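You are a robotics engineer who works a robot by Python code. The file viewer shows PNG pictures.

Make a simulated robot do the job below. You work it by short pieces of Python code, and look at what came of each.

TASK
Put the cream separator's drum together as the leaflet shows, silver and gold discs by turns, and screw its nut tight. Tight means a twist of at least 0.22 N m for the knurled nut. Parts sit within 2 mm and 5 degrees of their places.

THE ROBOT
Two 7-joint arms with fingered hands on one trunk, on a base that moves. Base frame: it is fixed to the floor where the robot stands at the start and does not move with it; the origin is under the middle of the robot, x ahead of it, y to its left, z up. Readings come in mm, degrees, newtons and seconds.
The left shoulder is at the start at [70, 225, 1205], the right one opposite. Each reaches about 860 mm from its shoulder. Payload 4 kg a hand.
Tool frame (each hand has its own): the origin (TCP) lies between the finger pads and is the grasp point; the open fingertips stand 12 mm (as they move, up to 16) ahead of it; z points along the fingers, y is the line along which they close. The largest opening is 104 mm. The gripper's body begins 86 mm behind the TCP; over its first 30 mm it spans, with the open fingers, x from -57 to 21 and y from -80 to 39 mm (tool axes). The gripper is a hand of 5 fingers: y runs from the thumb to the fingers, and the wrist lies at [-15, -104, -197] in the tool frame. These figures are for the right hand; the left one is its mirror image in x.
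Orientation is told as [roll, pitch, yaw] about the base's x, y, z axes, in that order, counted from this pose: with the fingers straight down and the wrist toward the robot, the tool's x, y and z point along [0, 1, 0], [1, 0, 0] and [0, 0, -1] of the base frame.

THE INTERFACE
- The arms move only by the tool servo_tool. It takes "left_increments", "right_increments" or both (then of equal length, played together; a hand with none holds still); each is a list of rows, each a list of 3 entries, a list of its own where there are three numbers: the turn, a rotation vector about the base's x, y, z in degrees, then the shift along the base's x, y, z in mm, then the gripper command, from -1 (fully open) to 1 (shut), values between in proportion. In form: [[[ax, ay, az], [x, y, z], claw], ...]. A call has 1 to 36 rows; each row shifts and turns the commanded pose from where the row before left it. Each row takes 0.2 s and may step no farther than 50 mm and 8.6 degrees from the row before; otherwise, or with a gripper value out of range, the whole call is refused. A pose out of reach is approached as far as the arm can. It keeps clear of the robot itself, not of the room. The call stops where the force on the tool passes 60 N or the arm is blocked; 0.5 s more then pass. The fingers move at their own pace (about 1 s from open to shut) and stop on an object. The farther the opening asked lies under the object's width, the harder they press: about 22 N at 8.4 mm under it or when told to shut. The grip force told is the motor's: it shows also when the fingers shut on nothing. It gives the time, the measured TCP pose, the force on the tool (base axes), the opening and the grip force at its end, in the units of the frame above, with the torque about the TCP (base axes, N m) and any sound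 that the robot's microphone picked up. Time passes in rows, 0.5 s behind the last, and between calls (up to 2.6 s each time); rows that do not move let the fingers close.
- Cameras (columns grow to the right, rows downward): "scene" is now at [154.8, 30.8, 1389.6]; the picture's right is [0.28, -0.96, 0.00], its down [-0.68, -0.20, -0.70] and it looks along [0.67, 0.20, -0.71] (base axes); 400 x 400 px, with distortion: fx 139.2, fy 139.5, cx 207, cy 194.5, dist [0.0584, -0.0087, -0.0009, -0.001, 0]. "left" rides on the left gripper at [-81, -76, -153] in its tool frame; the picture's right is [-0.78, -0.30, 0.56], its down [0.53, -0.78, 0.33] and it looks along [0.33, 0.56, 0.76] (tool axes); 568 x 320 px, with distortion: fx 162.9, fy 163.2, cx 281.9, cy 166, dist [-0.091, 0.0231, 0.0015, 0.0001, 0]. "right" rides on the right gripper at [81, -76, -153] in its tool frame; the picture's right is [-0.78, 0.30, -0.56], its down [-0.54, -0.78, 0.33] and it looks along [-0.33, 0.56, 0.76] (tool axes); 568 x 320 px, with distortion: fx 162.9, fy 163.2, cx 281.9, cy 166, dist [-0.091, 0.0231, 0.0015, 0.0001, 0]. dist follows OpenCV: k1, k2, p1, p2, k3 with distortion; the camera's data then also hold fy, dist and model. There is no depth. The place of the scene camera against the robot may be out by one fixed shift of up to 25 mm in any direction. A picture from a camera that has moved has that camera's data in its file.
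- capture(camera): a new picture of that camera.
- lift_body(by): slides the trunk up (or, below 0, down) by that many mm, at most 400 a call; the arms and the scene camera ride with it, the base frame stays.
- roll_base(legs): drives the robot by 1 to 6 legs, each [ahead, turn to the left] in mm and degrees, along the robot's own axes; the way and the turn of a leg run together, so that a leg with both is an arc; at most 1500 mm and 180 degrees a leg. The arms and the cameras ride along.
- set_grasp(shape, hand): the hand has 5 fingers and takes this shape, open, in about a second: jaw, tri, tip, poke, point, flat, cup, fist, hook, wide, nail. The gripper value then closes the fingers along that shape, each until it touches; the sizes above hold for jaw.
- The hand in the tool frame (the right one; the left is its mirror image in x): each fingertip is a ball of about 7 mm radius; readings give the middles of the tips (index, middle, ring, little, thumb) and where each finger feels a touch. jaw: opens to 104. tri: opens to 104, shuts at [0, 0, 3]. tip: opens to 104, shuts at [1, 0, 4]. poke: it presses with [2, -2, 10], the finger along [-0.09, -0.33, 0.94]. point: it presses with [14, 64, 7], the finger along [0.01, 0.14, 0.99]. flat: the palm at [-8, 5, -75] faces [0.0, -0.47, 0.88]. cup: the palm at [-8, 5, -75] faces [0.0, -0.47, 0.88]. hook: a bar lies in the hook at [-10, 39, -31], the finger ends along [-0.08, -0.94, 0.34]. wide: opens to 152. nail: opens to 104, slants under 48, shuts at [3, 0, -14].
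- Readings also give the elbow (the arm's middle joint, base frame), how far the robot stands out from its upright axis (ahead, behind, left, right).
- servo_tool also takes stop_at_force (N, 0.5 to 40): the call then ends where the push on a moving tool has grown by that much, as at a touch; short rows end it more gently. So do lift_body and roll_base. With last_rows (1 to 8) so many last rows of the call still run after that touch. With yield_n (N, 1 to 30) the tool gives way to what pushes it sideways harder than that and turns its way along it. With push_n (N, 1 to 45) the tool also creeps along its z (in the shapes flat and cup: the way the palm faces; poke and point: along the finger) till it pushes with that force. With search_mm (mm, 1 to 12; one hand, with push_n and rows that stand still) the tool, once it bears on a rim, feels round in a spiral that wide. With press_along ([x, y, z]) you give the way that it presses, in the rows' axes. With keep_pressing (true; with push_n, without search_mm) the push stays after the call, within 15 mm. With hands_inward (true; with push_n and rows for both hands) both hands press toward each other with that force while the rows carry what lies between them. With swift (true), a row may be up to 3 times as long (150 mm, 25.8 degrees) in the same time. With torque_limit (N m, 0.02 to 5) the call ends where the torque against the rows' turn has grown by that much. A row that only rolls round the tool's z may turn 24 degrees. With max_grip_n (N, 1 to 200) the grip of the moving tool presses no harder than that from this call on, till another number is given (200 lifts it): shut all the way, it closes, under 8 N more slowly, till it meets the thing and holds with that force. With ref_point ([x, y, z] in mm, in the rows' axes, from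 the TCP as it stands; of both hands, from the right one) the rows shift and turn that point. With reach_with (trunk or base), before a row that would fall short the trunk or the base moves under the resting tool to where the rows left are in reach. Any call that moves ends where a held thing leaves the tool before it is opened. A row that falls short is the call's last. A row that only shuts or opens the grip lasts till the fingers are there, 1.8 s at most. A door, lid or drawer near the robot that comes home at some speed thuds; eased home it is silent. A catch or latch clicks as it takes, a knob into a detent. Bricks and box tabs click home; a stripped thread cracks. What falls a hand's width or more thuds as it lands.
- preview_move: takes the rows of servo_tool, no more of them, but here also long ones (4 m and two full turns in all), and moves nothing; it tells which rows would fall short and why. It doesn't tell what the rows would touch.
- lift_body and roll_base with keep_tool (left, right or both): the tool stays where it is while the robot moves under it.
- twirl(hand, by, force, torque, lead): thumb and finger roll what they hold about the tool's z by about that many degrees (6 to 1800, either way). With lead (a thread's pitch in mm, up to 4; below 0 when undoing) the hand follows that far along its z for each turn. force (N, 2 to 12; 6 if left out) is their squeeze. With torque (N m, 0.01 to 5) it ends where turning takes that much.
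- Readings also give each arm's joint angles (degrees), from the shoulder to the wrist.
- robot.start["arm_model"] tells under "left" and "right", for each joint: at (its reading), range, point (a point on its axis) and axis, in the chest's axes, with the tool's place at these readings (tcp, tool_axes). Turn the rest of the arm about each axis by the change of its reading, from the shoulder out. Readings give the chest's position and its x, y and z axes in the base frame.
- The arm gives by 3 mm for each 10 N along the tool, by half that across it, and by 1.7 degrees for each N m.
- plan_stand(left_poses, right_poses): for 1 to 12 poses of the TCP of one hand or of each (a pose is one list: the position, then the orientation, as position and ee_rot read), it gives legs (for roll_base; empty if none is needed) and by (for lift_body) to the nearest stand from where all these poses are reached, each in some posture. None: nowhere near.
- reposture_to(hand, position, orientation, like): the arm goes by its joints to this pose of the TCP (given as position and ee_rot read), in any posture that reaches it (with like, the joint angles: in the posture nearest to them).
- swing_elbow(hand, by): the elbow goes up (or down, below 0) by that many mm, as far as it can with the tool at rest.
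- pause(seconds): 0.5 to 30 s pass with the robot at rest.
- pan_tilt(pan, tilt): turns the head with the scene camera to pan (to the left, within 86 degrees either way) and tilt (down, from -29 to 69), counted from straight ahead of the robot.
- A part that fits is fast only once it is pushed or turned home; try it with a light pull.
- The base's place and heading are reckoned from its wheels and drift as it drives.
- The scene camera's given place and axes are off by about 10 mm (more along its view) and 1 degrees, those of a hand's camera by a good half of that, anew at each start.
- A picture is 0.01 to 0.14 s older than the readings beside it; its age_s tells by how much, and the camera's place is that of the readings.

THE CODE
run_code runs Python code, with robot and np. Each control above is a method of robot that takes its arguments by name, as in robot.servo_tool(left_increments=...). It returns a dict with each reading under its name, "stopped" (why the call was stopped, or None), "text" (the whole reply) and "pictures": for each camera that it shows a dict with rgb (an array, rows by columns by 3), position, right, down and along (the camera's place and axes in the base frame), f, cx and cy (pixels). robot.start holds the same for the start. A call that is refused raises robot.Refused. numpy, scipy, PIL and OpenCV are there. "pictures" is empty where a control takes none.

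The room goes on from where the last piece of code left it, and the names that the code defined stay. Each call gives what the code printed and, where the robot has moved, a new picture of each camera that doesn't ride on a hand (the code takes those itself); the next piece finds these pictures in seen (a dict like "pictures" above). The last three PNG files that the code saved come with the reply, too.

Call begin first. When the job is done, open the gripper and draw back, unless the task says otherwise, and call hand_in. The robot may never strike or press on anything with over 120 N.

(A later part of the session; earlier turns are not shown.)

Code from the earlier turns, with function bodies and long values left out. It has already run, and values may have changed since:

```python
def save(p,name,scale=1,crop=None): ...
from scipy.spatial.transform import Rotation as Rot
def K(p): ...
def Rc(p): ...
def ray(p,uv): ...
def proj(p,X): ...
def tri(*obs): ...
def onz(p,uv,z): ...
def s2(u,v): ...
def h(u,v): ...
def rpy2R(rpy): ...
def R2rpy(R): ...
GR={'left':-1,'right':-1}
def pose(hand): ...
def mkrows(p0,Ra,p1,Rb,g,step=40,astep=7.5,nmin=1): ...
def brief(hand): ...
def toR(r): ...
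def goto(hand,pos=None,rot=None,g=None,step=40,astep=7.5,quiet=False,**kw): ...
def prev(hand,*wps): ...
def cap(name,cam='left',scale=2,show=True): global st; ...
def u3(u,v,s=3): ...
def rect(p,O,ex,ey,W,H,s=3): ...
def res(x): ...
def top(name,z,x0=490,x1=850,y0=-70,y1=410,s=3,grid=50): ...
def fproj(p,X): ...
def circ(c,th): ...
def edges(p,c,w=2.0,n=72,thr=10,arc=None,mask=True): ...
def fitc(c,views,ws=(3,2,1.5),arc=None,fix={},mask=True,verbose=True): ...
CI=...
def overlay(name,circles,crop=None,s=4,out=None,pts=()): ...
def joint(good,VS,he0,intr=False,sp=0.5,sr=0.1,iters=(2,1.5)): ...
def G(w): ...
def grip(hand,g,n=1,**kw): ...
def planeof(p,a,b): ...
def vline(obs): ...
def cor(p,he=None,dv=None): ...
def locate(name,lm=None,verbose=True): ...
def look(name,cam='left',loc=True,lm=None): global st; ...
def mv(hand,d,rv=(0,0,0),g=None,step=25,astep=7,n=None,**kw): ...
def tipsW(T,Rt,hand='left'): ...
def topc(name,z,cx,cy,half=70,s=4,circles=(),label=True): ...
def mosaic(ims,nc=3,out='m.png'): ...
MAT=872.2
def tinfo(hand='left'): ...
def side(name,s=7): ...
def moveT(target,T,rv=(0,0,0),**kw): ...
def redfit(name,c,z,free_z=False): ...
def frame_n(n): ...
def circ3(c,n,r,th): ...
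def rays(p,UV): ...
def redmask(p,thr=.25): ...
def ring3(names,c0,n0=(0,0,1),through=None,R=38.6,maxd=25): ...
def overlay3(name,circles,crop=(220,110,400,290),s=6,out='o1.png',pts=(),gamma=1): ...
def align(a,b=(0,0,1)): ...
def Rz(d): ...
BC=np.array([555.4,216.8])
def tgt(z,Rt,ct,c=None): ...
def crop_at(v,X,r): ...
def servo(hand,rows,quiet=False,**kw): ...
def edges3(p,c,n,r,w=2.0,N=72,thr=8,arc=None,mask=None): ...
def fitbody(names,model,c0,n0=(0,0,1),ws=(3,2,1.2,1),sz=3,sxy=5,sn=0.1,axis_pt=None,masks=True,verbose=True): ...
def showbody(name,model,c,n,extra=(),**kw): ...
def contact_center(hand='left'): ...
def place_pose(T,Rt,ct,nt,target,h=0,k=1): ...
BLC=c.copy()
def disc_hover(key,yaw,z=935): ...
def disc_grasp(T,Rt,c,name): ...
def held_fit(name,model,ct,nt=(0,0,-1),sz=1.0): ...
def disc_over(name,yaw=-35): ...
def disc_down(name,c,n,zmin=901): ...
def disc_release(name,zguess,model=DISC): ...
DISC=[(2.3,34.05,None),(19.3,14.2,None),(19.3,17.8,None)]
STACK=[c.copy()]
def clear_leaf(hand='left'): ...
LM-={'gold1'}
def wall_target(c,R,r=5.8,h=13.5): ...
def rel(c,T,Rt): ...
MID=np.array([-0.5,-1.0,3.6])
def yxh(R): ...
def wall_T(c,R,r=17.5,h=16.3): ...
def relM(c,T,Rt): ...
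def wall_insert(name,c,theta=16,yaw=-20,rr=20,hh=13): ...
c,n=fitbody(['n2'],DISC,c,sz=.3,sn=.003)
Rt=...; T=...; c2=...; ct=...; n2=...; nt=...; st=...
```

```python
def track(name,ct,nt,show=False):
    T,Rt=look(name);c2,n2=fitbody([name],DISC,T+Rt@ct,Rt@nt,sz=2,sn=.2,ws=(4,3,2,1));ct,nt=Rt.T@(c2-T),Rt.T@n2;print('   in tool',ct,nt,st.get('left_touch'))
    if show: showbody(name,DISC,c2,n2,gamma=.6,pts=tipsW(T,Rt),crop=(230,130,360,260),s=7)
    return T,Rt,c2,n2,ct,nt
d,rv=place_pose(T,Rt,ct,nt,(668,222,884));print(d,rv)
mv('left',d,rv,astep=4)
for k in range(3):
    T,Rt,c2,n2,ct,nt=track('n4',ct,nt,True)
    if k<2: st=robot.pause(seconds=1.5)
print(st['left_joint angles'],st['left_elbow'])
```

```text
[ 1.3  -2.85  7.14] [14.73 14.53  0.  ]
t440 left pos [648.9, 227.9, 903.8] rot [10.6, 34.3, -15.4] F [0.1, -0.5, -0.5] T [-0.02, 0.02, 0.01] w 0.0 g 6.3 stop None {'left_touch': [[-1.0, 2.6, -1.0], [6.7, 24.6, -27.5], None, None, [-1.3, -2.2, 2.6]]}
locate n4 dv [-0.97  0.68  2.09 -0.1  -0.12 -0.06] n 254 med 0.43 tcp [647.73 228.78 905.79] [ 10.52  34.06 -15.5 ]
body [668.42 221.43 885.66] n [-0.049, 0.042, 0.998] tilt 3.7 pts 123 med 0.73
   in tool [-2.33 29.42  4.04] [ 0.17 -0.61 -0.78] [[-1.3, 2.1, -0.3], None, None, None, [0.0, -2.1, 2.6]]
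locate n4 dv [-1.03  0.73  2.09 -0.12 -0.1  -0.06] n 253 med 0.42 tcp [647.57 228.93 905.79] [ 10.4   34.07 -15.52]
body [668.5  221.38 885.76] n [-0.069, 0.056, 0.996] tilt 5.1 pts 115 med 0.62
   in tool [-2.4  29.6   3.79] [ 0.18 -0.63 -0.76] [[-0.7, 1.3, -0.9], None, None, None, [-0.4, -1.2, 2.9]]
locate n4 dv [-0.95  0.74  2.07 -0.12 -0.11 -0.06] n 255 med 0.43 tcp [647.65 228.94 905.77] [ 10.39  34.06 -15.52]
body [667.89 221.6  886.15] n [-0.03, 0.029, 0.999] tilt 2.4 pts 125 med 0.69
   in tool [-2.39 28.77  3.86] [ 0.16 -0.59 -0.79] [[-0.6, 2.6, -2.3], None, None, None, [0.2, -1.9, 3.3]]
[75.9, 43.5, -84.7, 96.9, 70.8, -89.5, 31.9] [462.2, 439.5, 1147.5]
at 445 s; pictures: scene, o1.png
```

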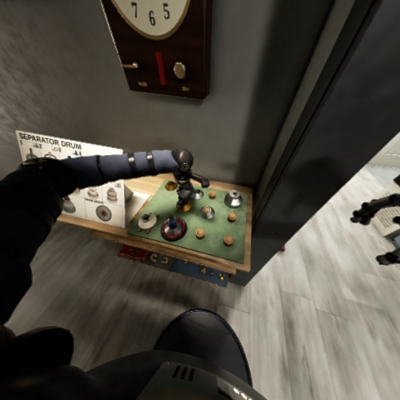

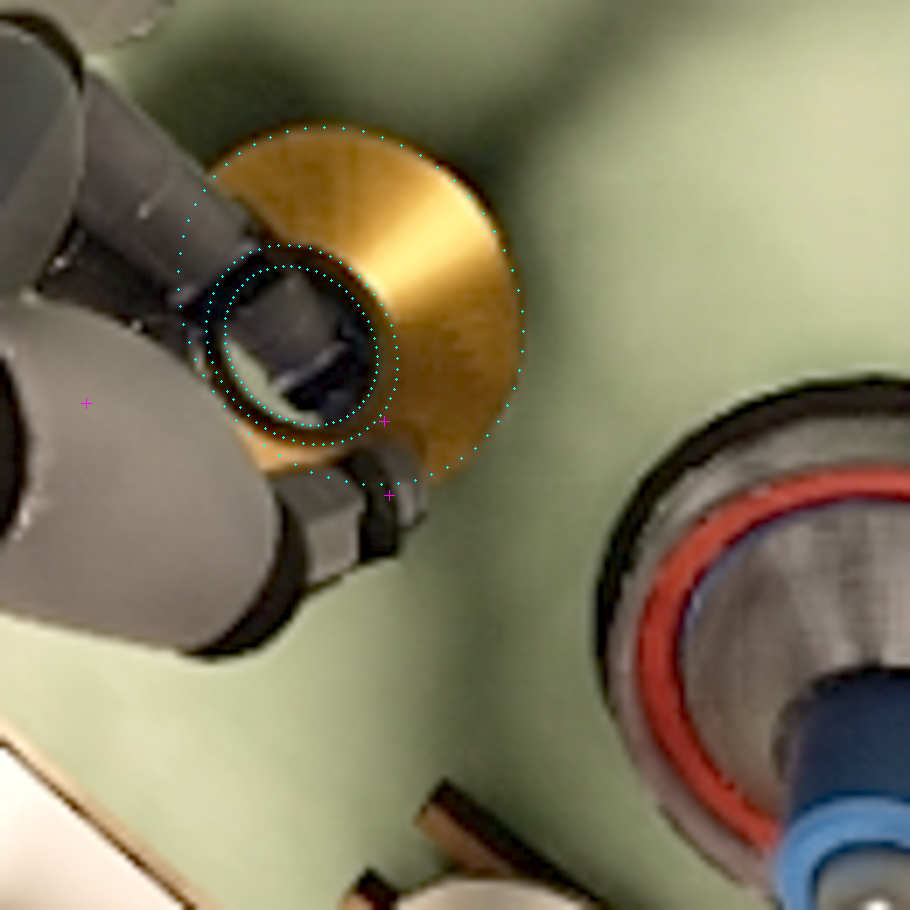

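```python
PEG=CI['pegA'][:2].copy();LM-={'pegA'}
mv('left',[0,0,34],step=8,quiet=True)
mv('left',[-15,-90,0],step=12,quiet=True)
T,Rt=pose('left');d,rv=place_pose(T,Rt,ct,nt,(*PEG,918),k=0)
mv('left',d,step=12,quiet=True)
T,Rt,c2,n2,ct,nt=track('n5',ct,nt)
d,rv=place_pose(T,Rt,ct,nt,(*PEG,908));mv('left',d,rv,n=4,stop_at_force=1.5)
T,Rt,c2,n2,ct,nt=track('n6',ct,nt,True);print(st['left_joint angles'])
```

```text
locate n5 dv [-0.65  0.39  1.23 -0.01  0.01  0.03] n 307 med 0.44 tcp [538.25 117.29 937.83] [ 10.39  34.21 -15.27]
body [558.7  107.75 919.49] n [-0.038, 0.04, 0.998] tilt 3.2 pts 110 med 0.63
   in tool [-4.23 28.7   1.94] [ 0.17 -0.6  -0.78] [[-0.9, 1.9, -0.9], None, None, None, [-1.3, -1.7, 2.2]]
t452 left pos [539.2, 116.1, 927.0] rot [12.8, 37.0, -13.9] F [0.1, 0.5, -0.9] T [0.07, 0.03, 0.03] w 0.0 g 6.5 stop None {'left_touch': [[-1.1, 1.9, -1.6], None, None, None, [-0.6, -1.8, 3.5]]}
locate n6 dv [ 0.05 -0.49  0.13 -0.09 -0.04  0.02] n 303 med 0.44 tcp [539.25 115.51 927.33] [ 12.71  36.84 -13.93]
body [557.67 108.56 907.98] n [0.02, -0.019, 1.0] tilt 1.6 pts 115 med 0.65
   in tool [-3.09 27.26  3.16] [ 0.17 -0.58 -0.8 ] [[-0.8, 2.5, -0.2], None, None, None, [-0.9, -1.6, 2.8]]
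[77.3, 32.1, -86.0, 114.8, 74.5, -101.1, 59.9]
at 452 s; pictures: scene, o1.png
```

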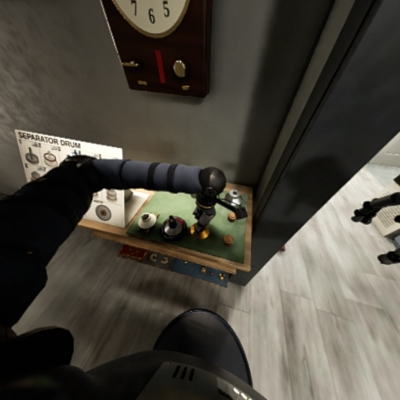

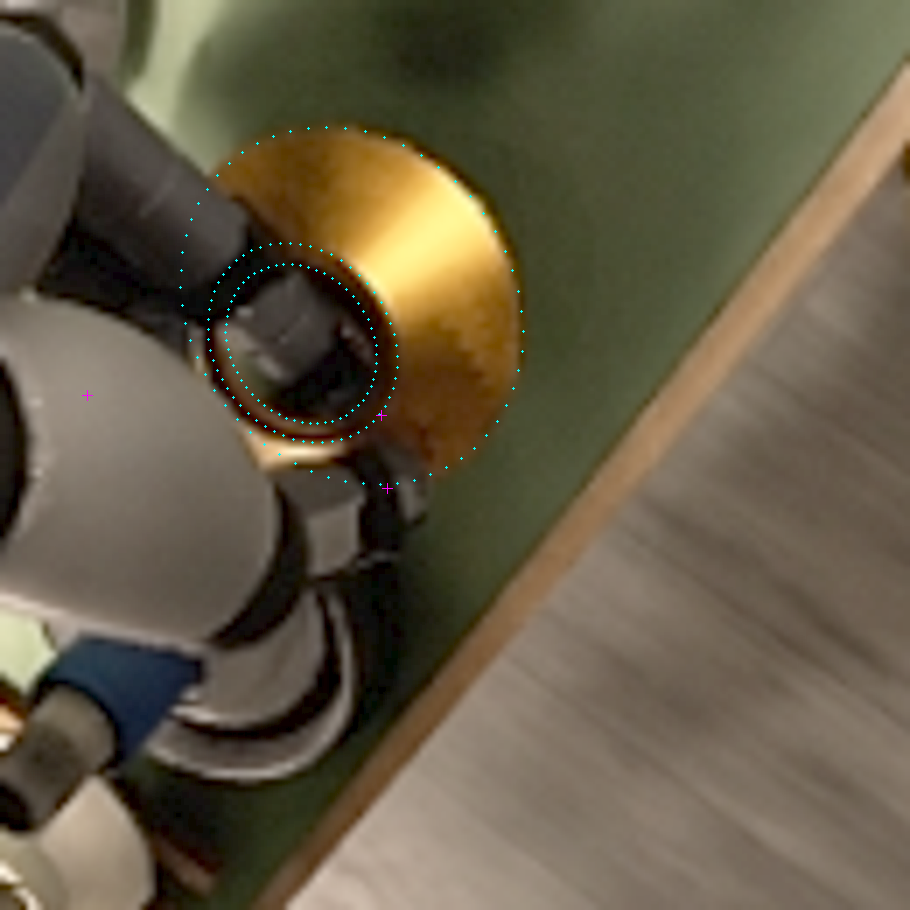

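```python
mv('left',[0.9,0,-14],n=14,stop_at_force=1.2)
T,Rt,c2,n2,ct,nt=track('n7',ct,nt)
mv('left',[0,0,2.5],n=1,quiet=True)
grip('left',G(9));st=robot.pause(seconds=.7);brief('left');tinfo()
T,Rt=look('n8');c2,n2=fitbody(['n8'],DISC,c2-[0,0,5],sz=6,sn=.3,ws=(6,4,3,2,1))
showbody('n8',DISC,c2,n2,gamma=.6,pts=tipsW(T,Rt),crop=(230,130,360,260),s=7)
```

```text
t456 left pos [541.0, 115.5, 913.8] rot [12.8, 36.9, -13.9] F [0.4, -0.4, -1.2] T [-0.03, -0.04, 0.0] w 0.0 g 6.3 stop None {'left_touch': [[-1.0, 2.0, -0.2], None, None, None, [-0.8, -1.9, 3.4]]}
locate n7 dv [ 0.32  0.35  1.87 -0.11 -0.06  0.09] n 306 med 0.5 tcp [541.22 115.95 915.67] [ 12.68  36.82 -13.89]
body [559.34 108.37 897.65] n [-0.004, -0.083, 0.997] tilt 4.7 pts 125 med 0.63
   in tool [-3.54 26.33  2.06] [ 0.1  -0.58 -0.81] [[-0.9, 1.6, -1.8], None, None, None, [-0.8, -2.6, 3.2]]
t459 left pos [540.3, 116.4, 916.7] rot [12.8, 36.9, -14.0] F [-0.65, 0.35, 2.22] T [0.01, 0.01, 0.01] w 8.9 g 0.1 stop None {'left_touch': [[-2.6, 13.8, 6.4], None, None, None, None]}
  tips [[-1.2, 10.2, 3.9], [7.6, -2.6, -57.9], [25.8, -3.7, -65.2], [36.6, -5.2, -71.3], [1.0, -12.9, 2.9]] 
  touch [[-2.6, 13.8, 6.4], None, None, None, None]
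locate n8 dv [-0.98 -0.25  1.15 -0.13 -0.07 -0.02] n 303 med 0.49 tcp [539.32 116.15 917.95] [ 12.66  36.8  -14.1 ]
body [556.13 111.13 890.18] n [0.142, -0.01, 0.99] tilt 8.2 pts 97 med 0.76
at 459 s; pictures: scene, o1.png
```

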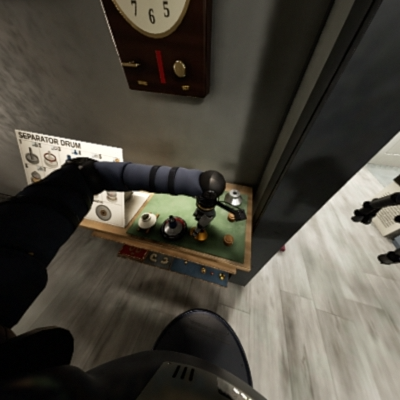

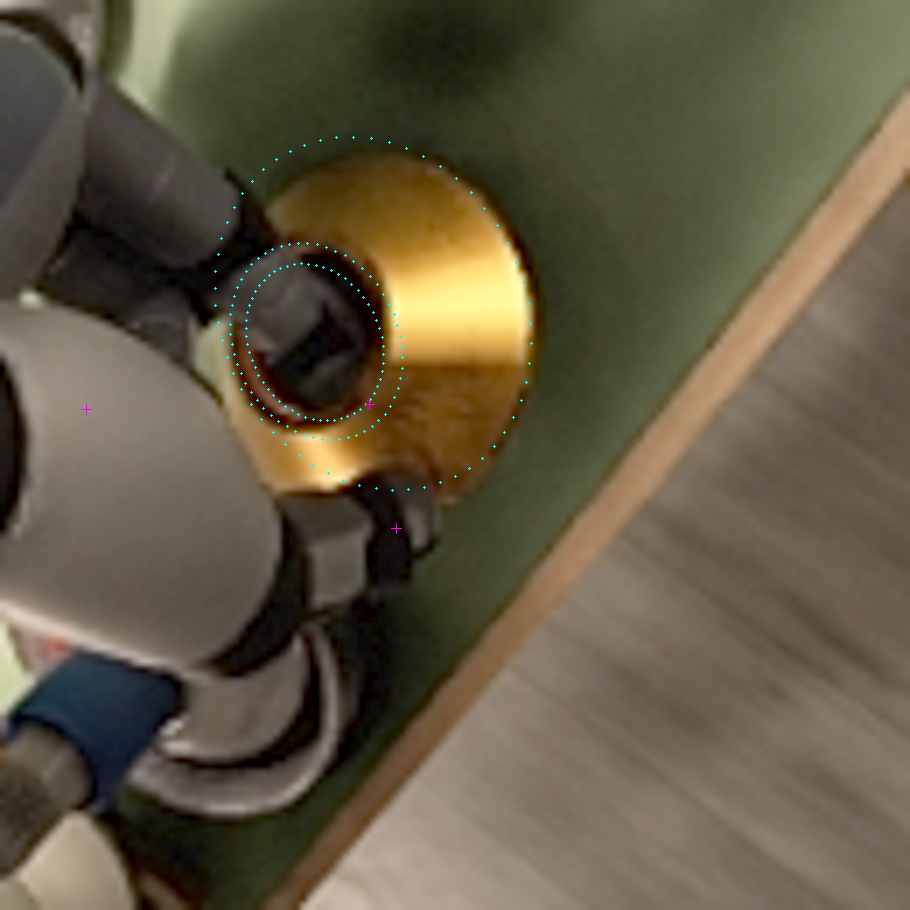

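```python
yh,xh=yxh(Rt)
mv('left',5*yh+[0,0,2],n=4,quiet=True);tinfo()
mv('left',5*yh+[0,0,4],n=4,quiet=True);tinfo()
mv('left',3*yh+[0,0,12],n=4,quiet=True);tinfo()
mv('left',[0,0,25],n=3,quiet=True,max_grip_n=200)
T,Rt=look('n9');c2,n2=fitbody(['n9'],DISC,(*PEG,884),sz=4,sn=.3,ws=(6,4,3,2,1))
showbody('n9',DISC,c2,n2,gamma=.6,crop=(230,130,360,260),s=7)
```

```text
tips [[-1.3, 10.3, 3.6], [7.6, -2.6, -57.9], [25.8, -3.7, -65.2], [36.6, -5.2, -71.3], [0.7, -11.4, 2.9]] 
  touch [[-2.6, 11.4, 8.1], None, None, None, None]
  tips [[-1.5, 12.3, 4.7], [7.6, -2.6, -57.9], [25.8, -3.7, -65.2], [36.6, -5.2, -71.3], [0.7, -11.4, 2.9]] 
  touch [[-0.1, 7.2, 0.9], None, None, None, None]
  tips [[-0.9, 8.7, 3.7], [7.6, -2.6, -57.9], [25.8, -3.7, -65.2], [36.6, -5.2, -71.3], [0.0, -10.8, 2.1]] 
  touch [[0.7, 3.9, 0.2], None, None, None, [-1.3, -5.2, 6.3]]
locate n9 dv [-1.19 -0.03  1.53 -0.01 -0.05  0.06] n 274 med 0.46 tcp [551.11 112.07 959.03] [ 12.8   36.85 -13.84]
body [559.06 110.97 882.62] n [-0.41, 0.21, 0.888] tilt 27.4 pts 80 med 0.92
at 465 s; pictures: scene, o1.png
```

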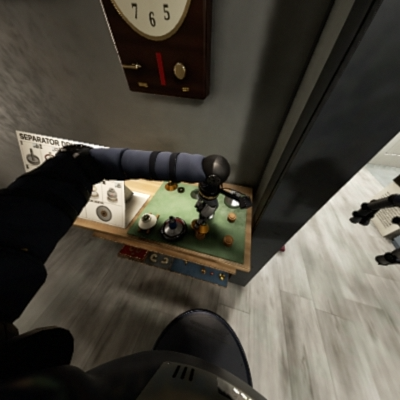

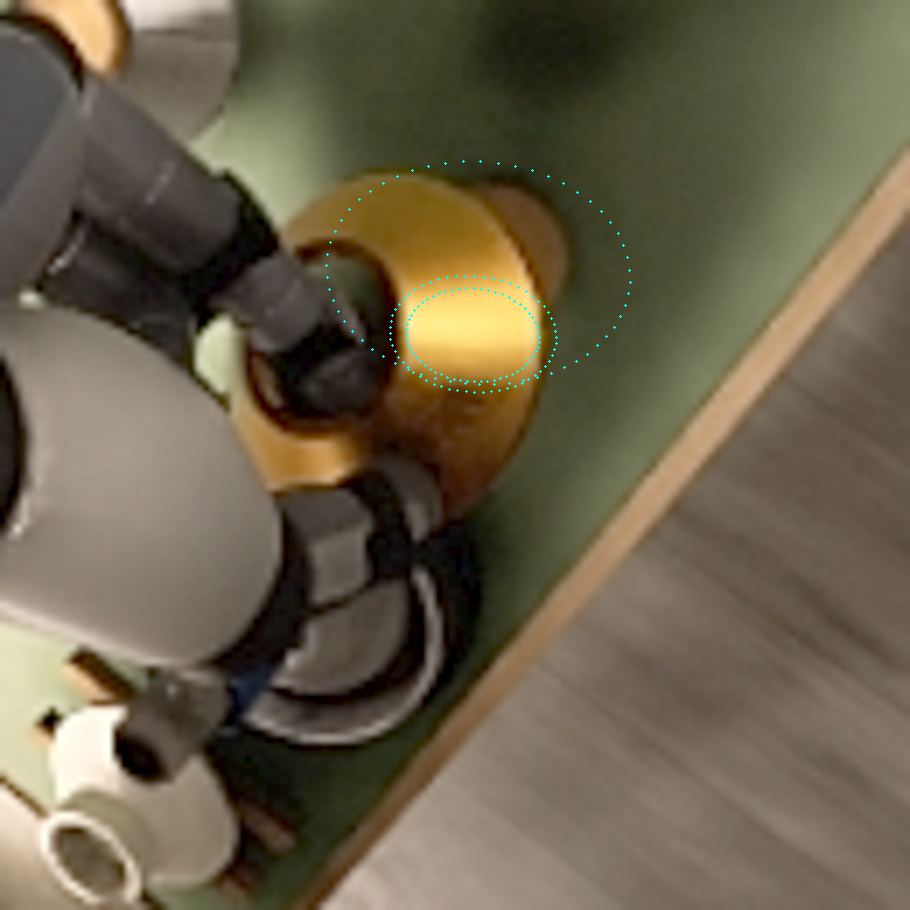

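```python
T,Rt=look('n10');brief('left');tinfo()
best=None
for dz,tl in ((0,0),(3,10),(6,20),(9,30)):
    nn=Rot.from_rotvec(xh*tl,degrees=True).apply([0,0,1]);Mw=T+Rt@MID
    c0=Mw+17*np.cross(xh,nn)-15*nn
    c2,n2=fitbody(['n10'],DISC,c0,nn,sz=4,sn=.3,ws=(6,4,3,2,1))
showbody('n10',DISC,c2,n2,gamma=.6,crop=(230,130,360,260),s=7)
```

```text
locate n10 dv [-1.26  0.07  1.37 -0.05 -0.06  0.07] n 278 med 0.46 tcp [551.04 112.17 958.77] [ 12.76  36.83 -13.85]
t466 left pos [552.3, 112.1, 957.4] rot [12.8, 36.9, -13.9] F [0.09, -0.1, -0.22] T [-0.01, 0.03, -0.04] w 8.6 g 0.1 stop None {'left_touch': [[0.3, 5.5, -0.3], None, None, None, [-1.2, -5.1, 6.4]]}
  tips [[-1.0, 8.6, 4.1], [7.6, -2.6, -57.9], [25.8, -3.7, -65.2], [36.6, -5.2, -71.3], [0.0, -11.5, 1.9]] 
  touch [[0.3, 5.5, -0.3], None, None, None, [-1.2, -5.1, 6.4]]
body [563.61 106.94 944.16] n [0.358, -0.321, 0.877] tilt 28.8 pts 114 med 0.67
body [563.57 106.89 944.26] n [0.36, -0.322, 0.876] tilt 28.8 pts 115 med 0.68
body [563.59 106.99 944.19] n [0.359, -0.323, 0.876] tilt 28.9 pts 111 med 0.66
body [564.25 110.24 934.26] n [0.354, -0.244, 0.903] tilt 25.4 pts 125 med 0.53
at 466 s; pictures: scene, o1.png
```

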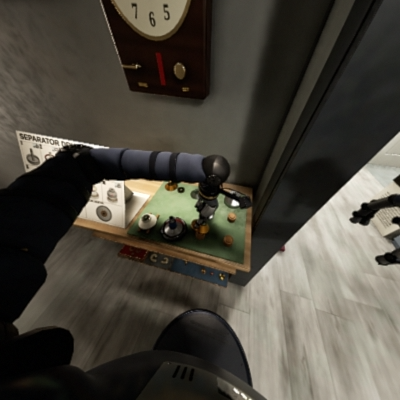

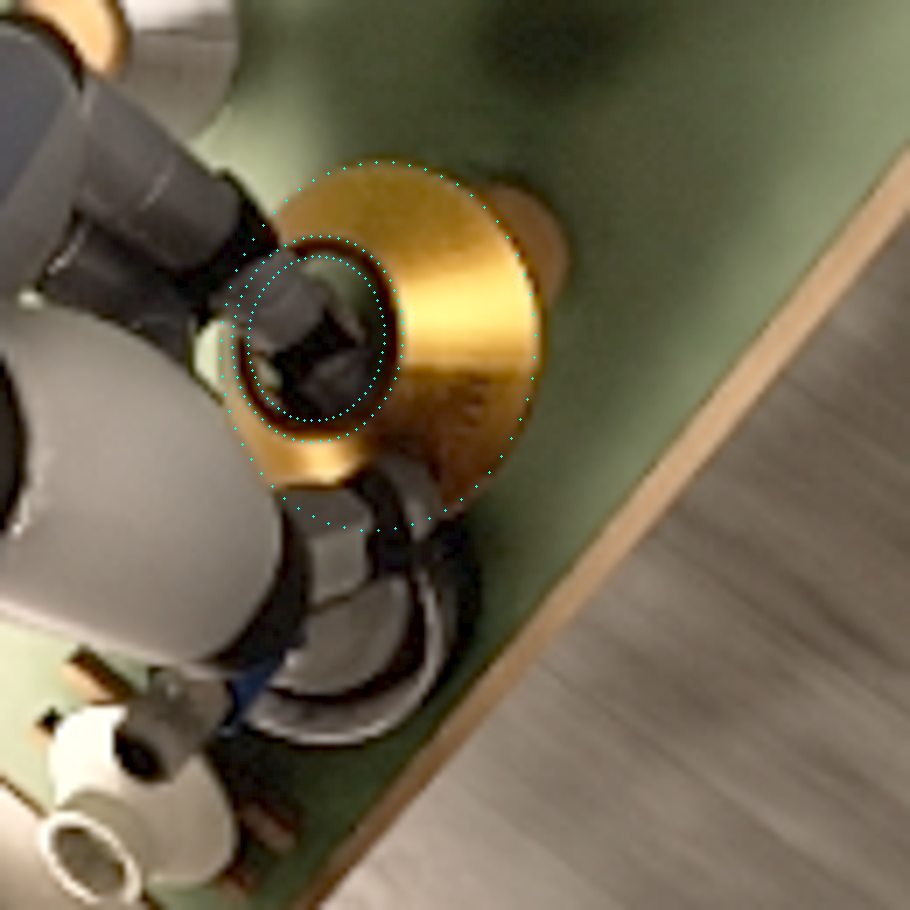

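```python
hc=c2+17*n2
mv('left',[PEG[0]-hc[0],PEG[1]-hc[1],-10],n=4,quiet=True)
mv('left',[0,0,921.5-(T[2]-10)],n=12,stop_at_force=1.5);tinfo()
T,Rt=look('n11');c2,n2=fitbody(['n11'],DISC,(*PEG,892),(0.15,-0.05,1),sz=4,sn=.3,ws=(6,4,3,2,1))
Ip=Rt@np.array(st['left_fingertips'][0]);print('index',T+Ip)
showbody('n11',DISC,c2,n2,gamma=.6,crop=(230,130,360,260),s=7)
```

```text
t470 left pos [542.6, 116.0, 920.1] rot [12.8, 36.9, -13.9] F [-0.2, -0.6, -0.5] T [-0.02, -0.02, 0.0] w 6.3 g 0.1 stop None {'left_touch': [[-0.1, 4.0, 1.2], None, None, None, None]}
  tips [[-1.0, 8.6, 4.1], [7.6, -2.6, -57.9], [25.8, -3.7, -65.2], [36.6, -5.2, -71.3], [0.5, -10.3, 2.9]] 
  touch [[-0.1, 4.0, 1.2], None, None, None, None]
locate n11 dv [-0.92 -1.65  1.3  -0.14 -0.06  0.02] n 308 med 0.49 tcp [541.48 114.25 921.4 ] [ 12.65  36.81 -13.97]
body [554.64 112.6  898.66] n [0.289, -0.232, 0.929] tilt 21.7 pts 129 med 0.49
index [547.06 112.42 912.54]
at 471 s; pictures: scene, o1.png
```

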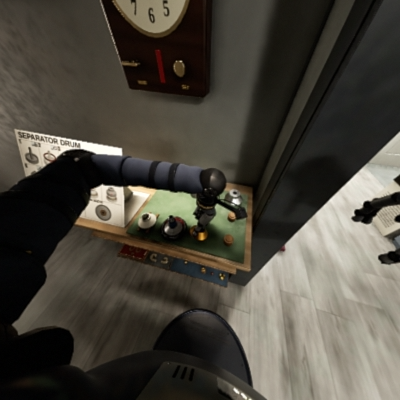

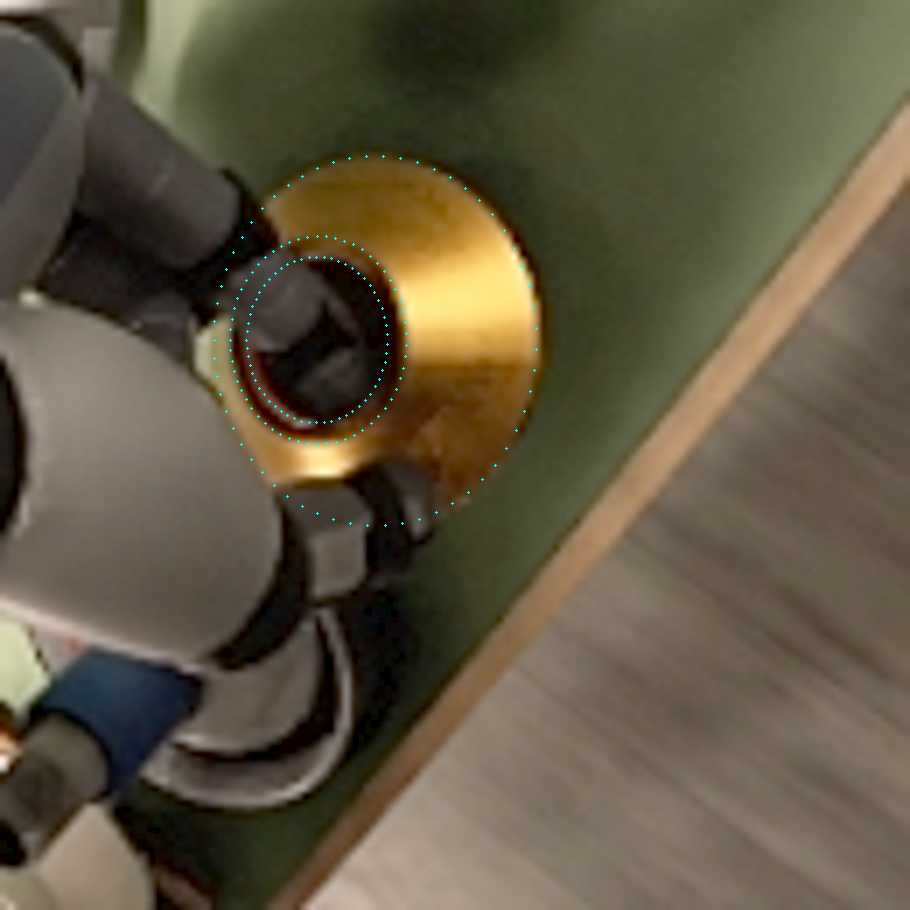

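```python
mv('left',[0,0,1.5],n=1,quiet=True);grip('left',G(14));tinfo()
mv('left',[0,0,3.5],n=1,quiet=True);grip('left',G(25));st=robot.pause(seconds=.7);tinfo()
T,Rt=look('n12');c2,n2=fitbody(['n12'],DISC,(*PEG,886),sz=4,sn=.3,ws=(6,4,3,2,1));print('index',T+Rt@np.array(st['left_fingertips'][0]))
showbody('n12',DISC,c2,n2,gamma=.6,crop=(230,130,360,260),s=7)
```

```text
tips [[-0.6, 15.0, 3.6], [9.3, -3.6, -50.3], [25.1, -6.6, -57.3], [37.5, -7.7, -62.5], [0.4, -14.9, 3.6]] 
  touch [[1.0, 9.7, 0.6], None, None, None, None]
  tips [[0.0, 18.6, 3.7], [8.7, -3.8, -46.6], [25.2, -6.9, -55.5], [36.4, -9.0, -61.4], [-0.3, -20.8, 2.7]] 
  touch None
locate n12 dv [-1.51 -0.93  0.98 -0.07 -0.06  0.03] n 302 med 0.49 tcp [539.59 115.87 926.68] [ 12.74  36.82 -13.9 ]
body [558.51 110.4  883.78] n [-0.001, -0.007, 1.0] tilt 0.4 pts 131 med 0.52
index [552.14 113.6  912.64]
at 475 s; pictures: scene, o1.png
```

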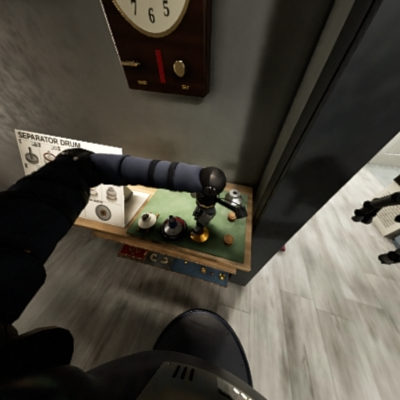

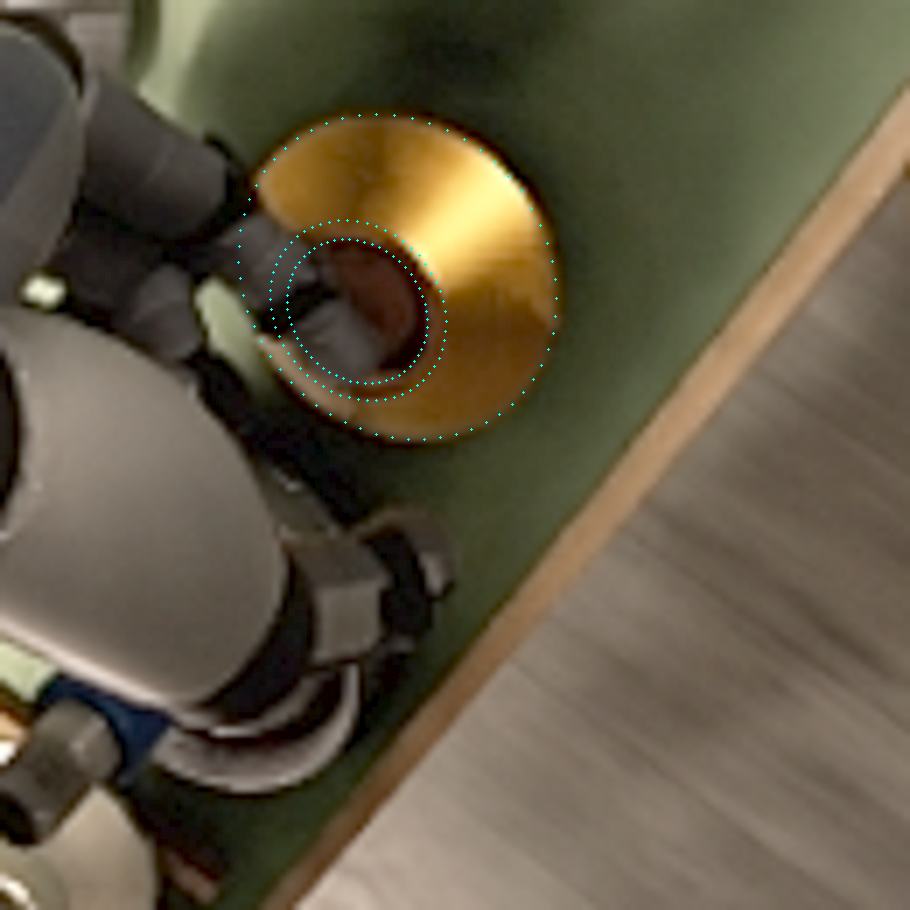

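```python
def disc_pick(name,c,yaw=-35):
    goto('left',[c[0],c[1],975],[0,-0.6,yaw],step=20,astep=5,quiet=True)
    global st
    if st['left_shape']!='tri': st=robot.set_grasp(shape='tri',hand='left');GR['left']=-1
    goto('left',[c[0],c[1],930],[0,-0.6,yaw],g=G(84),step=12,quiet=True)
    T,Rt=look(name+'h');c,n=fitbody([name+'h'],DISC,(c[0],c[1],884),sz=.4,sn=.02)
    T,Rt=disc_grasp(T,Rt,c,name)
    cc,_=contact_center();c,n=held_fit(name+'c',DISC,np.array([0.7,cc[1],3.5]))
    showbody(name+'c',DISC,c,n,gamma=.7,out='o2.png',s=4)
mv('left',[0,0,40],step=10,quiet=True)
disc_pick('p0',c2)
```

```text
locate p0h dv [-0.67  1.65  0.09  0.07  0.02 -0.  ] n 143 med 0.4 tcp [556.33 112.75 928.79] [  0.05  -0.34 -34.9 ]
body [558.58 109.62 883.57] n [-0.014, 0.01, 1.0] tilt 1.0 pts 151 med 0.36
locate p0a dv [-1.21 -0.55 -0.2  -0.01  0.03  0.  ] n 143 med 0.2 tcp [560.39 105.65 898.  ] [ -0.03  -0.38 -34.9 ]
t484 left pos [559.9, 109.7, 889.9] rot [0.0, -0.4, -34.9] F [0.6, -0.2, -0.1] T [0.01, 0.0, 0.0] w 82.4 g 0.0 stop None {}
locate p0b dv [-0.8   0.59  0.98 -0.04  0.    0.08] n 141 med 0.2 tcp [559.   110.29 891.08] [ -0.04  -0.42 -34.82]
t487 left pos [559.8, 109.7, 890.1] rot [0.0, -0.4, -34.9] F [-0.61, 0.04, 0.13] T [-0.01, 0.03, -0.01] w 61.8 g 6.3 stop None {'left_touch': [[-8.3, 34.3, 4.1], [6.4, 33.6, 3.8], None, None, [0.1, -32.7, 2.6]]}
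  tips [[-7.4, 39.1, 3.9], [8.3, 37.8, 4.1], [25.1, -4.2, -65.9], [37.4, -5.9, -70.3], [-0.1, -39.0, 3.3]] 
  touch [[-8.3, 34.3, 4.1], [6.4, 33.6, 3.8], None, None, [0.1, -32.7, 2.6]]
(array([-2.52,  1.  ,  3.5 ]), np.float64(33.79982872252861))
t488 left pos [560.7, 111.9, 898.0] rot [0.0, -0.4, -34.9] F [1.0, 0.5, -0.1] T [0.0, -0.03, 0.01] w 61.8 g 6.0 stop None {'left_touch': [[-8.2, 34.4, 4.1], [6.6, 32.9, 4.2], None, None, [0.1, -33.3, 3.7]]}
locate p0c dv [-0.32 -0.25  0.98 -0.03 -0.04 -0.01] n 140 med 0.2 tcp [560.48 111.85 898.78] [  0.    -0.45 -34.91]
body [559.97 108.93 893.95] n [0.018, 0.016, 1.0] tilt 1.4 pts 116 med 0.67
   tool [-2.69  1.22  4.84] [ 0.02  0.01 -1.  ]
at 488 s; pictures: scene, o2.png
```

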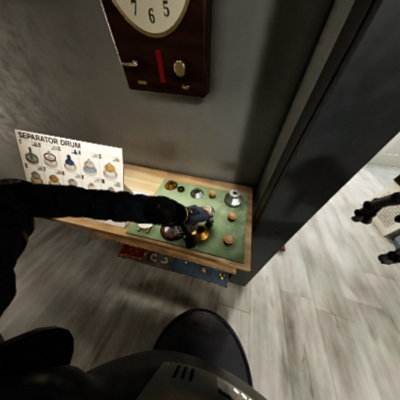

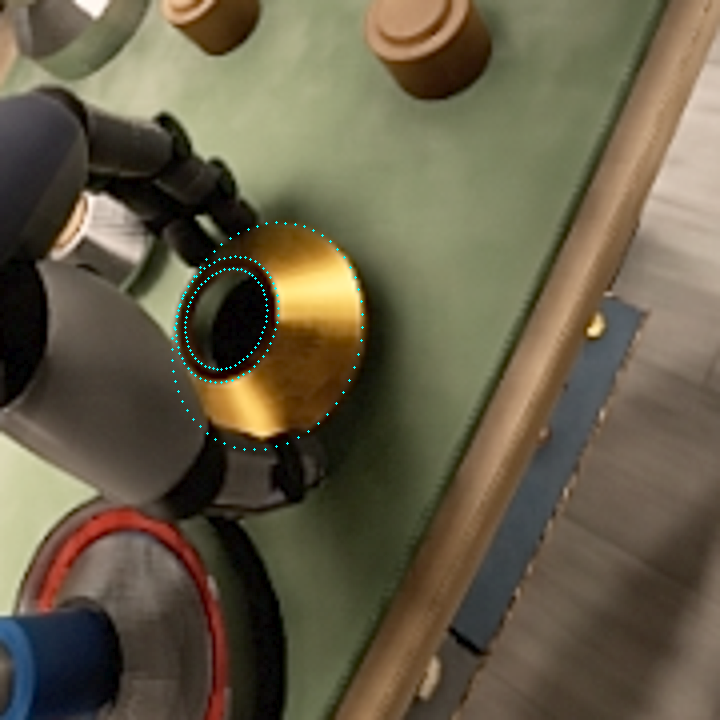

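```python
def disc_over(name,yaw=-35,ct0=None):
    p0,_=pose('left')
    mv('left',[0,0,985-p0[2]],step=15,quiet=True)
    goto('left',[BC[0],BC[1],985],[0,-0.6,yaw],step=20,quiet=True)
    T,Rt=look(name+'a');cc=contact_center()[0];print('contacts',cc)
    c,n=held_fit(name+'a',DISC,np.array([cc[0]/2,cc[1],4.3]));ct,nt=Rt.T@(c-T),Rt.T@n
    moveT(tgt(929,Rt,ct,BLC),T,n=14,stop_at_force=2)
    T,Rt=look(name+'b');cc=contact_center()[0];c,n=held_fit(name+'b',DISC,ct,nt);print('by contacts',T+Rt@cc,'hole',c+18*n,'blue',BLC)
    showbody(name+'b',DISC,c,n,[((*BLC[:2],933.6),(0,0,1),13)],gamma=.7,s=4)
    return T,Rt,c,n,cc
T,Rt,c,n,cc=disc_over('p1')
```

```text
locate p1a dv [-0.39 -0.56  0.02 -0.03  0.06 -0.06] n 252 med 0.43 tcp [555.41 218.14 984.42] [ -0.25  -0.67 -34.76]
contacts [-3.95  0.5   4.07]
body [554.56 215.25 980.43] n [0.003, 0.017, 1.0] tilt 1.0 pts 121 med 0.65
   tool [-2.84  0.9   4.01] [ 0.01  0.   -1.  ]
t496 left pos [557.0, 219.2, 929.6] rot [-0.2, -0.7, -34.7] F [0.4, -0.3, -0.6] T [-0.01, 0.0, -0.01] w 61.8 g 6.7 stop None {'left_touch': [[-8.1, 34.2, 3.7], [6.3, 33.1, 3.9], None, None, [-0.1, -33.0, 4.0]]}
locate p1b dv [-1.2  -0.15 -0.17 -0.01  0.05 -0.01] n 264 med 0.22 tcp [555.8  218.85 929.43] [ -0.24  -0.67 -34.71]
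body [554.95 217.02 924.86] n [0.014, 0.018, 1.0] tilt 1.3 pts 120 med 0.80
   tool [-1.96  0.29  4.58] [ 0.02  0.01 -1.  ]
by contacts [553.59 213.86 925.4 ] hole [555.2  217.35 942.85] blue [554.6  216.46 880.56]
at 496 s; pictures: scene, o1.png
```

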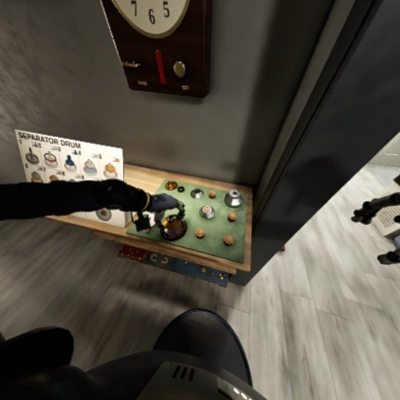

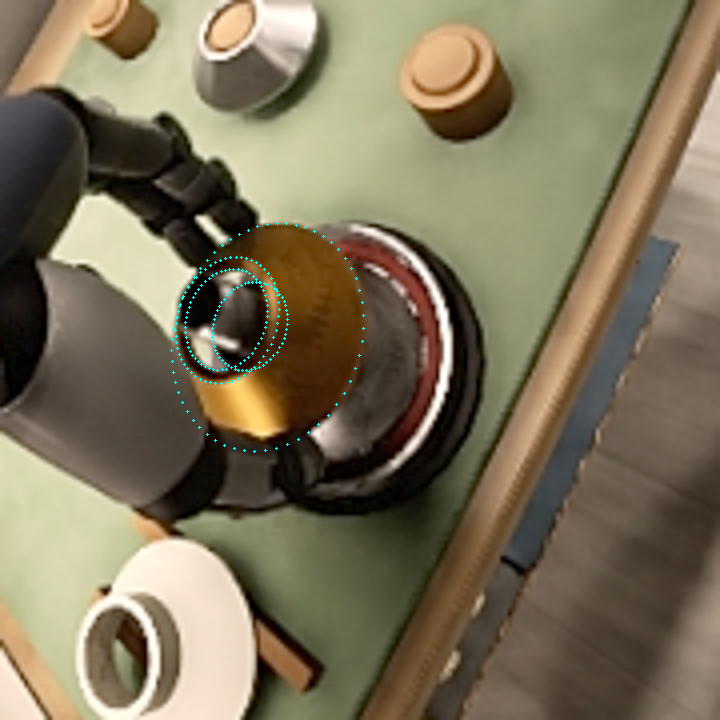

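```python
T,Rt=disc_down('p2',c,n,900)
if T[2]<906:
    c,n=disc_release('p3',889.5);STACK.append(c.copy())
```

```text
t503 left pos [555.8, 219.3, 901.7] rot [-0.2, -0.8, -35.0] F [0.0, -0.3, 1.5] T [0.03, 0.0, -0.02] w 62.2 g 5.9 stop stopped in row 27 (left hand): the force on the tool changed by as much as was asked; the commanded pose now lies on the row's line, as far along as the tool got {'left_touch': [[-8.0, 35.3, 5.1], [7.4, 32.5, 3.7], None, None, [0.5, -34.4, 5.1]]}
  tips [[-7.4, 39.1, 3.9], [8.3, 37.8, 4.1], [25.1, -4.2, -65.9], [37.4, -5.9, -70.3], [-0.1, -39.0, 3.3]] 
  touch [[-8.0, 35.3, 5.1], [7.4, 32.5, 3.7], None, None, [0.5, -34.4, 5.1]]
locate p2 dv [-0.83  0.06  0.65 -0.02 -0.04 -0.08] n 286 med 0.22 tcp [554.47 219.26 902.25] [  0.01  -0.75 -34.98]
t503 left pos [555.3, 219.2, 901.6] rot [0.0, -0.7, -34.9] F [-0.38, -0.19, 0.68] T [0.02, 0.02, -0.01] w 60.9 g 6.3 stop None {'left_touch': [[-7.4, 33.4, 4.3], [6.5, 33.0, 4.0], None, None, [-1.5, -34.4, 3.7]]}
locate p3a dv [-1.07  0.58  0.94 -0.01  0.04 -0.04] n 256 med 0.43 tcp [555.33 218.18 984.74] [ -0.23  -0.77 -34.84]
locate p3b dv [-0.66 -1.23 -0.55  0.07  0.02 -0.02] n 367 med 0.42 tcp [597.64 269.17 999.25] [  0.47 -28.05 -20.25]
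locate p3c dv [-1.61 -0.19 -0.8   0.1   0.11  0.03] n 370 med 0.39 tcp [ 637.59  274.91 1001.5 ] [ -0.02   0.13 -10.07]
body [553.99 216.1  889.19] n [0.011, 0.001, 1.0] tilt 0.6 pts 367 med 0.65
at 512 s; pictures: scene, o1.png, m.png
```

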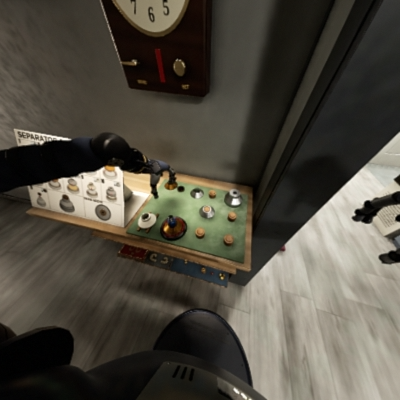

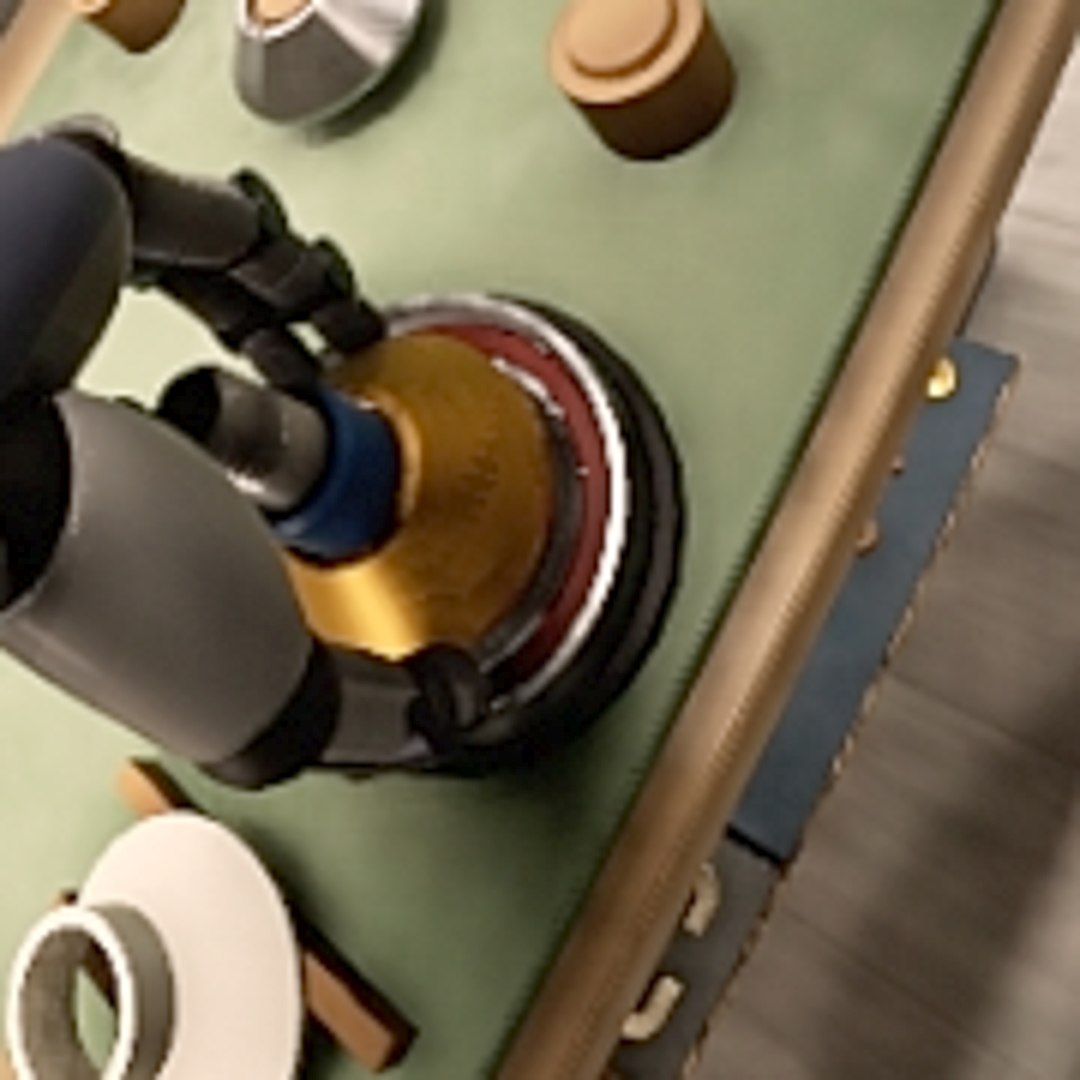

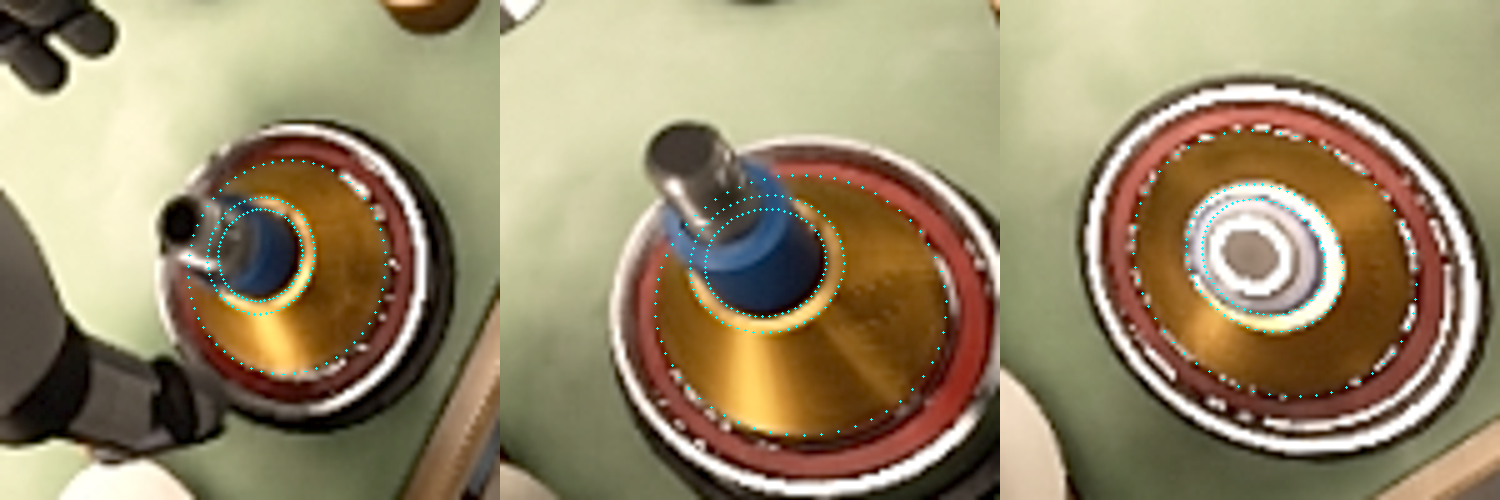

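```python
LM|={'pegA'}
VT=['j4','k8','l4c','l4f','p3c','l4b','p3b','k9','l4a','p3a','k7','j3','l4e']
for nm,c0 in dict(hole=(555.4,216.7,957.5,5.2),top=(555.4,216.7,957.5,7.4),rimo=(555.4,216.8,893.3,46.3),rimi=(555.4,216.8,893.3,43.3),bluetop=(554.6,216.5,933,13),bluehole=(554.6,216.5,933.6,9.5)).items():
    print(nm,end=' ');fitc(c0,VT,ws=(1.2,1,.8))
mosaic([topc(v,957.5,555.4,216.7,22,11,[(555.4,216.7,957.5,5.2),(555.4,216.7,957.5,7.4),(554.6,216.5,933,13)]) for v in ('j4','l4c','p3c','l4f','p3b','p3a')],3,'o1.png')
LM-={'discB'}
disc_pick('q0',CI['discB'])
```

```text
hole [554.69 216.37 959.69   5.37] n 512 med 0.27
top [554.74 216.14 957.54   7.45] n 690 med 0.22
rimo [554.77 216.06 893.05  46.28] n 799 med 0.18
rimi [554.49 216.09 893.27  43.63] n 765 med 0.18
bluetop [554.71 216.13 930.87  13.69] n 484 med 0.27
bluehole [554.96 216.37 932.89   9.5 ] n 590 med 0.27
locate q0h dv [-0.3  -0.57  0.4  -0.04  0.04 -0.02] n 238 med 0.39 tcp [665.8  109.63 928.2 ] [ -0.25  -0.49 -35.22]
body [664.74 112.03 883.78] n [-0.006, -0.001, 1.0] tilt 0.3 pts 156 med 0.35
locate q0a dv [-0.16  0.32  1.09  0.07 -0.01  0.01] n 217 med 0.41 tcp [663.14 114.72 899.99] [ -0.14  -0.47 -35.19]
t519 left pos [667.2, 109.9, 887.7] rot [-0.2, -0.5, -35.2] F [-0.5, 0.1, 0.3] T [0.0, 0.01, 0.0] w 81.9 g 0.1 stop None {}
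t520 left pos [666.7, 110.3, 888.0] rot [-0.2, -0.5, -35.2] F [-0.14, 0.49, 0.06] T [-0.06, 0.0, 0.02] w 46.9 g 6.2 stop stopped in row 1 (left hand): the held thing left the tool; the commanded pose is now the measured one {'left_touch': [None, None, None, None, [-0.6, -23.4, 2.7]]}
locate q0b dv [-0.03 -0.4  -0.    0.12 -0.04  0.02] n 215 med 0.42 tcp [666.97 109.5  888.1 ] [ -0.08  -0.46 -35.18]
t522 left pos [667.0, 109.9, 888.1] rot [-0.2, -0.5, -35.2] F [-0.33, 0.22, -0.17] T [0.03, 0.02, -0.02] w 54.3 g 0.0 stop None {'left_touch': [None, None, None, None, [0.2, -28.0, 5.7]]}
  tips [[-8.0, 34.0, 3.7], [8.9, 33.7, 3.9], [25.2, -7.5, -56.2], [36.3, -8.1, -62.3], [-0.1, -36.0, 2.5]] 
  touch [None, None, None, None, [0.2, -28.0, 5.7]]
Traceback (most recent call last):
  File "code97", line 8, in <module>
    disc_pick('q0',CI['discB'])
    ~~~~~~~~~^^^^^^^^^^^^^^^^^^
  File "code94", line 8, in disc_pick
    T,Rt=disc_grasp(T,Rt,c,name)
         ~~~~~~~~~~^^^^^^^^^^^^^
  File "code68", line 7, in disc_grasp
    T,Rt=look(name+'b');brief('left');tinfo();print(contact_center())
                                                    ~~~~~~~~~~~~~~^^
  File "code62", line 31, in contact_center
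    t=st[hand+'_touch'];P=np.array([t[0],t[1],t[4]],float)
                          ~~~~~~~~^^^^^^^^^^^^^^^^^^^^^^^^
ValueError: setting an array element with a sequence. The requested array has an inhomogeneous shape after 1 dimensions. The detected shape was (3,) + inhomogeneous part.
at 522 s; pictures: scene, o1.png
```

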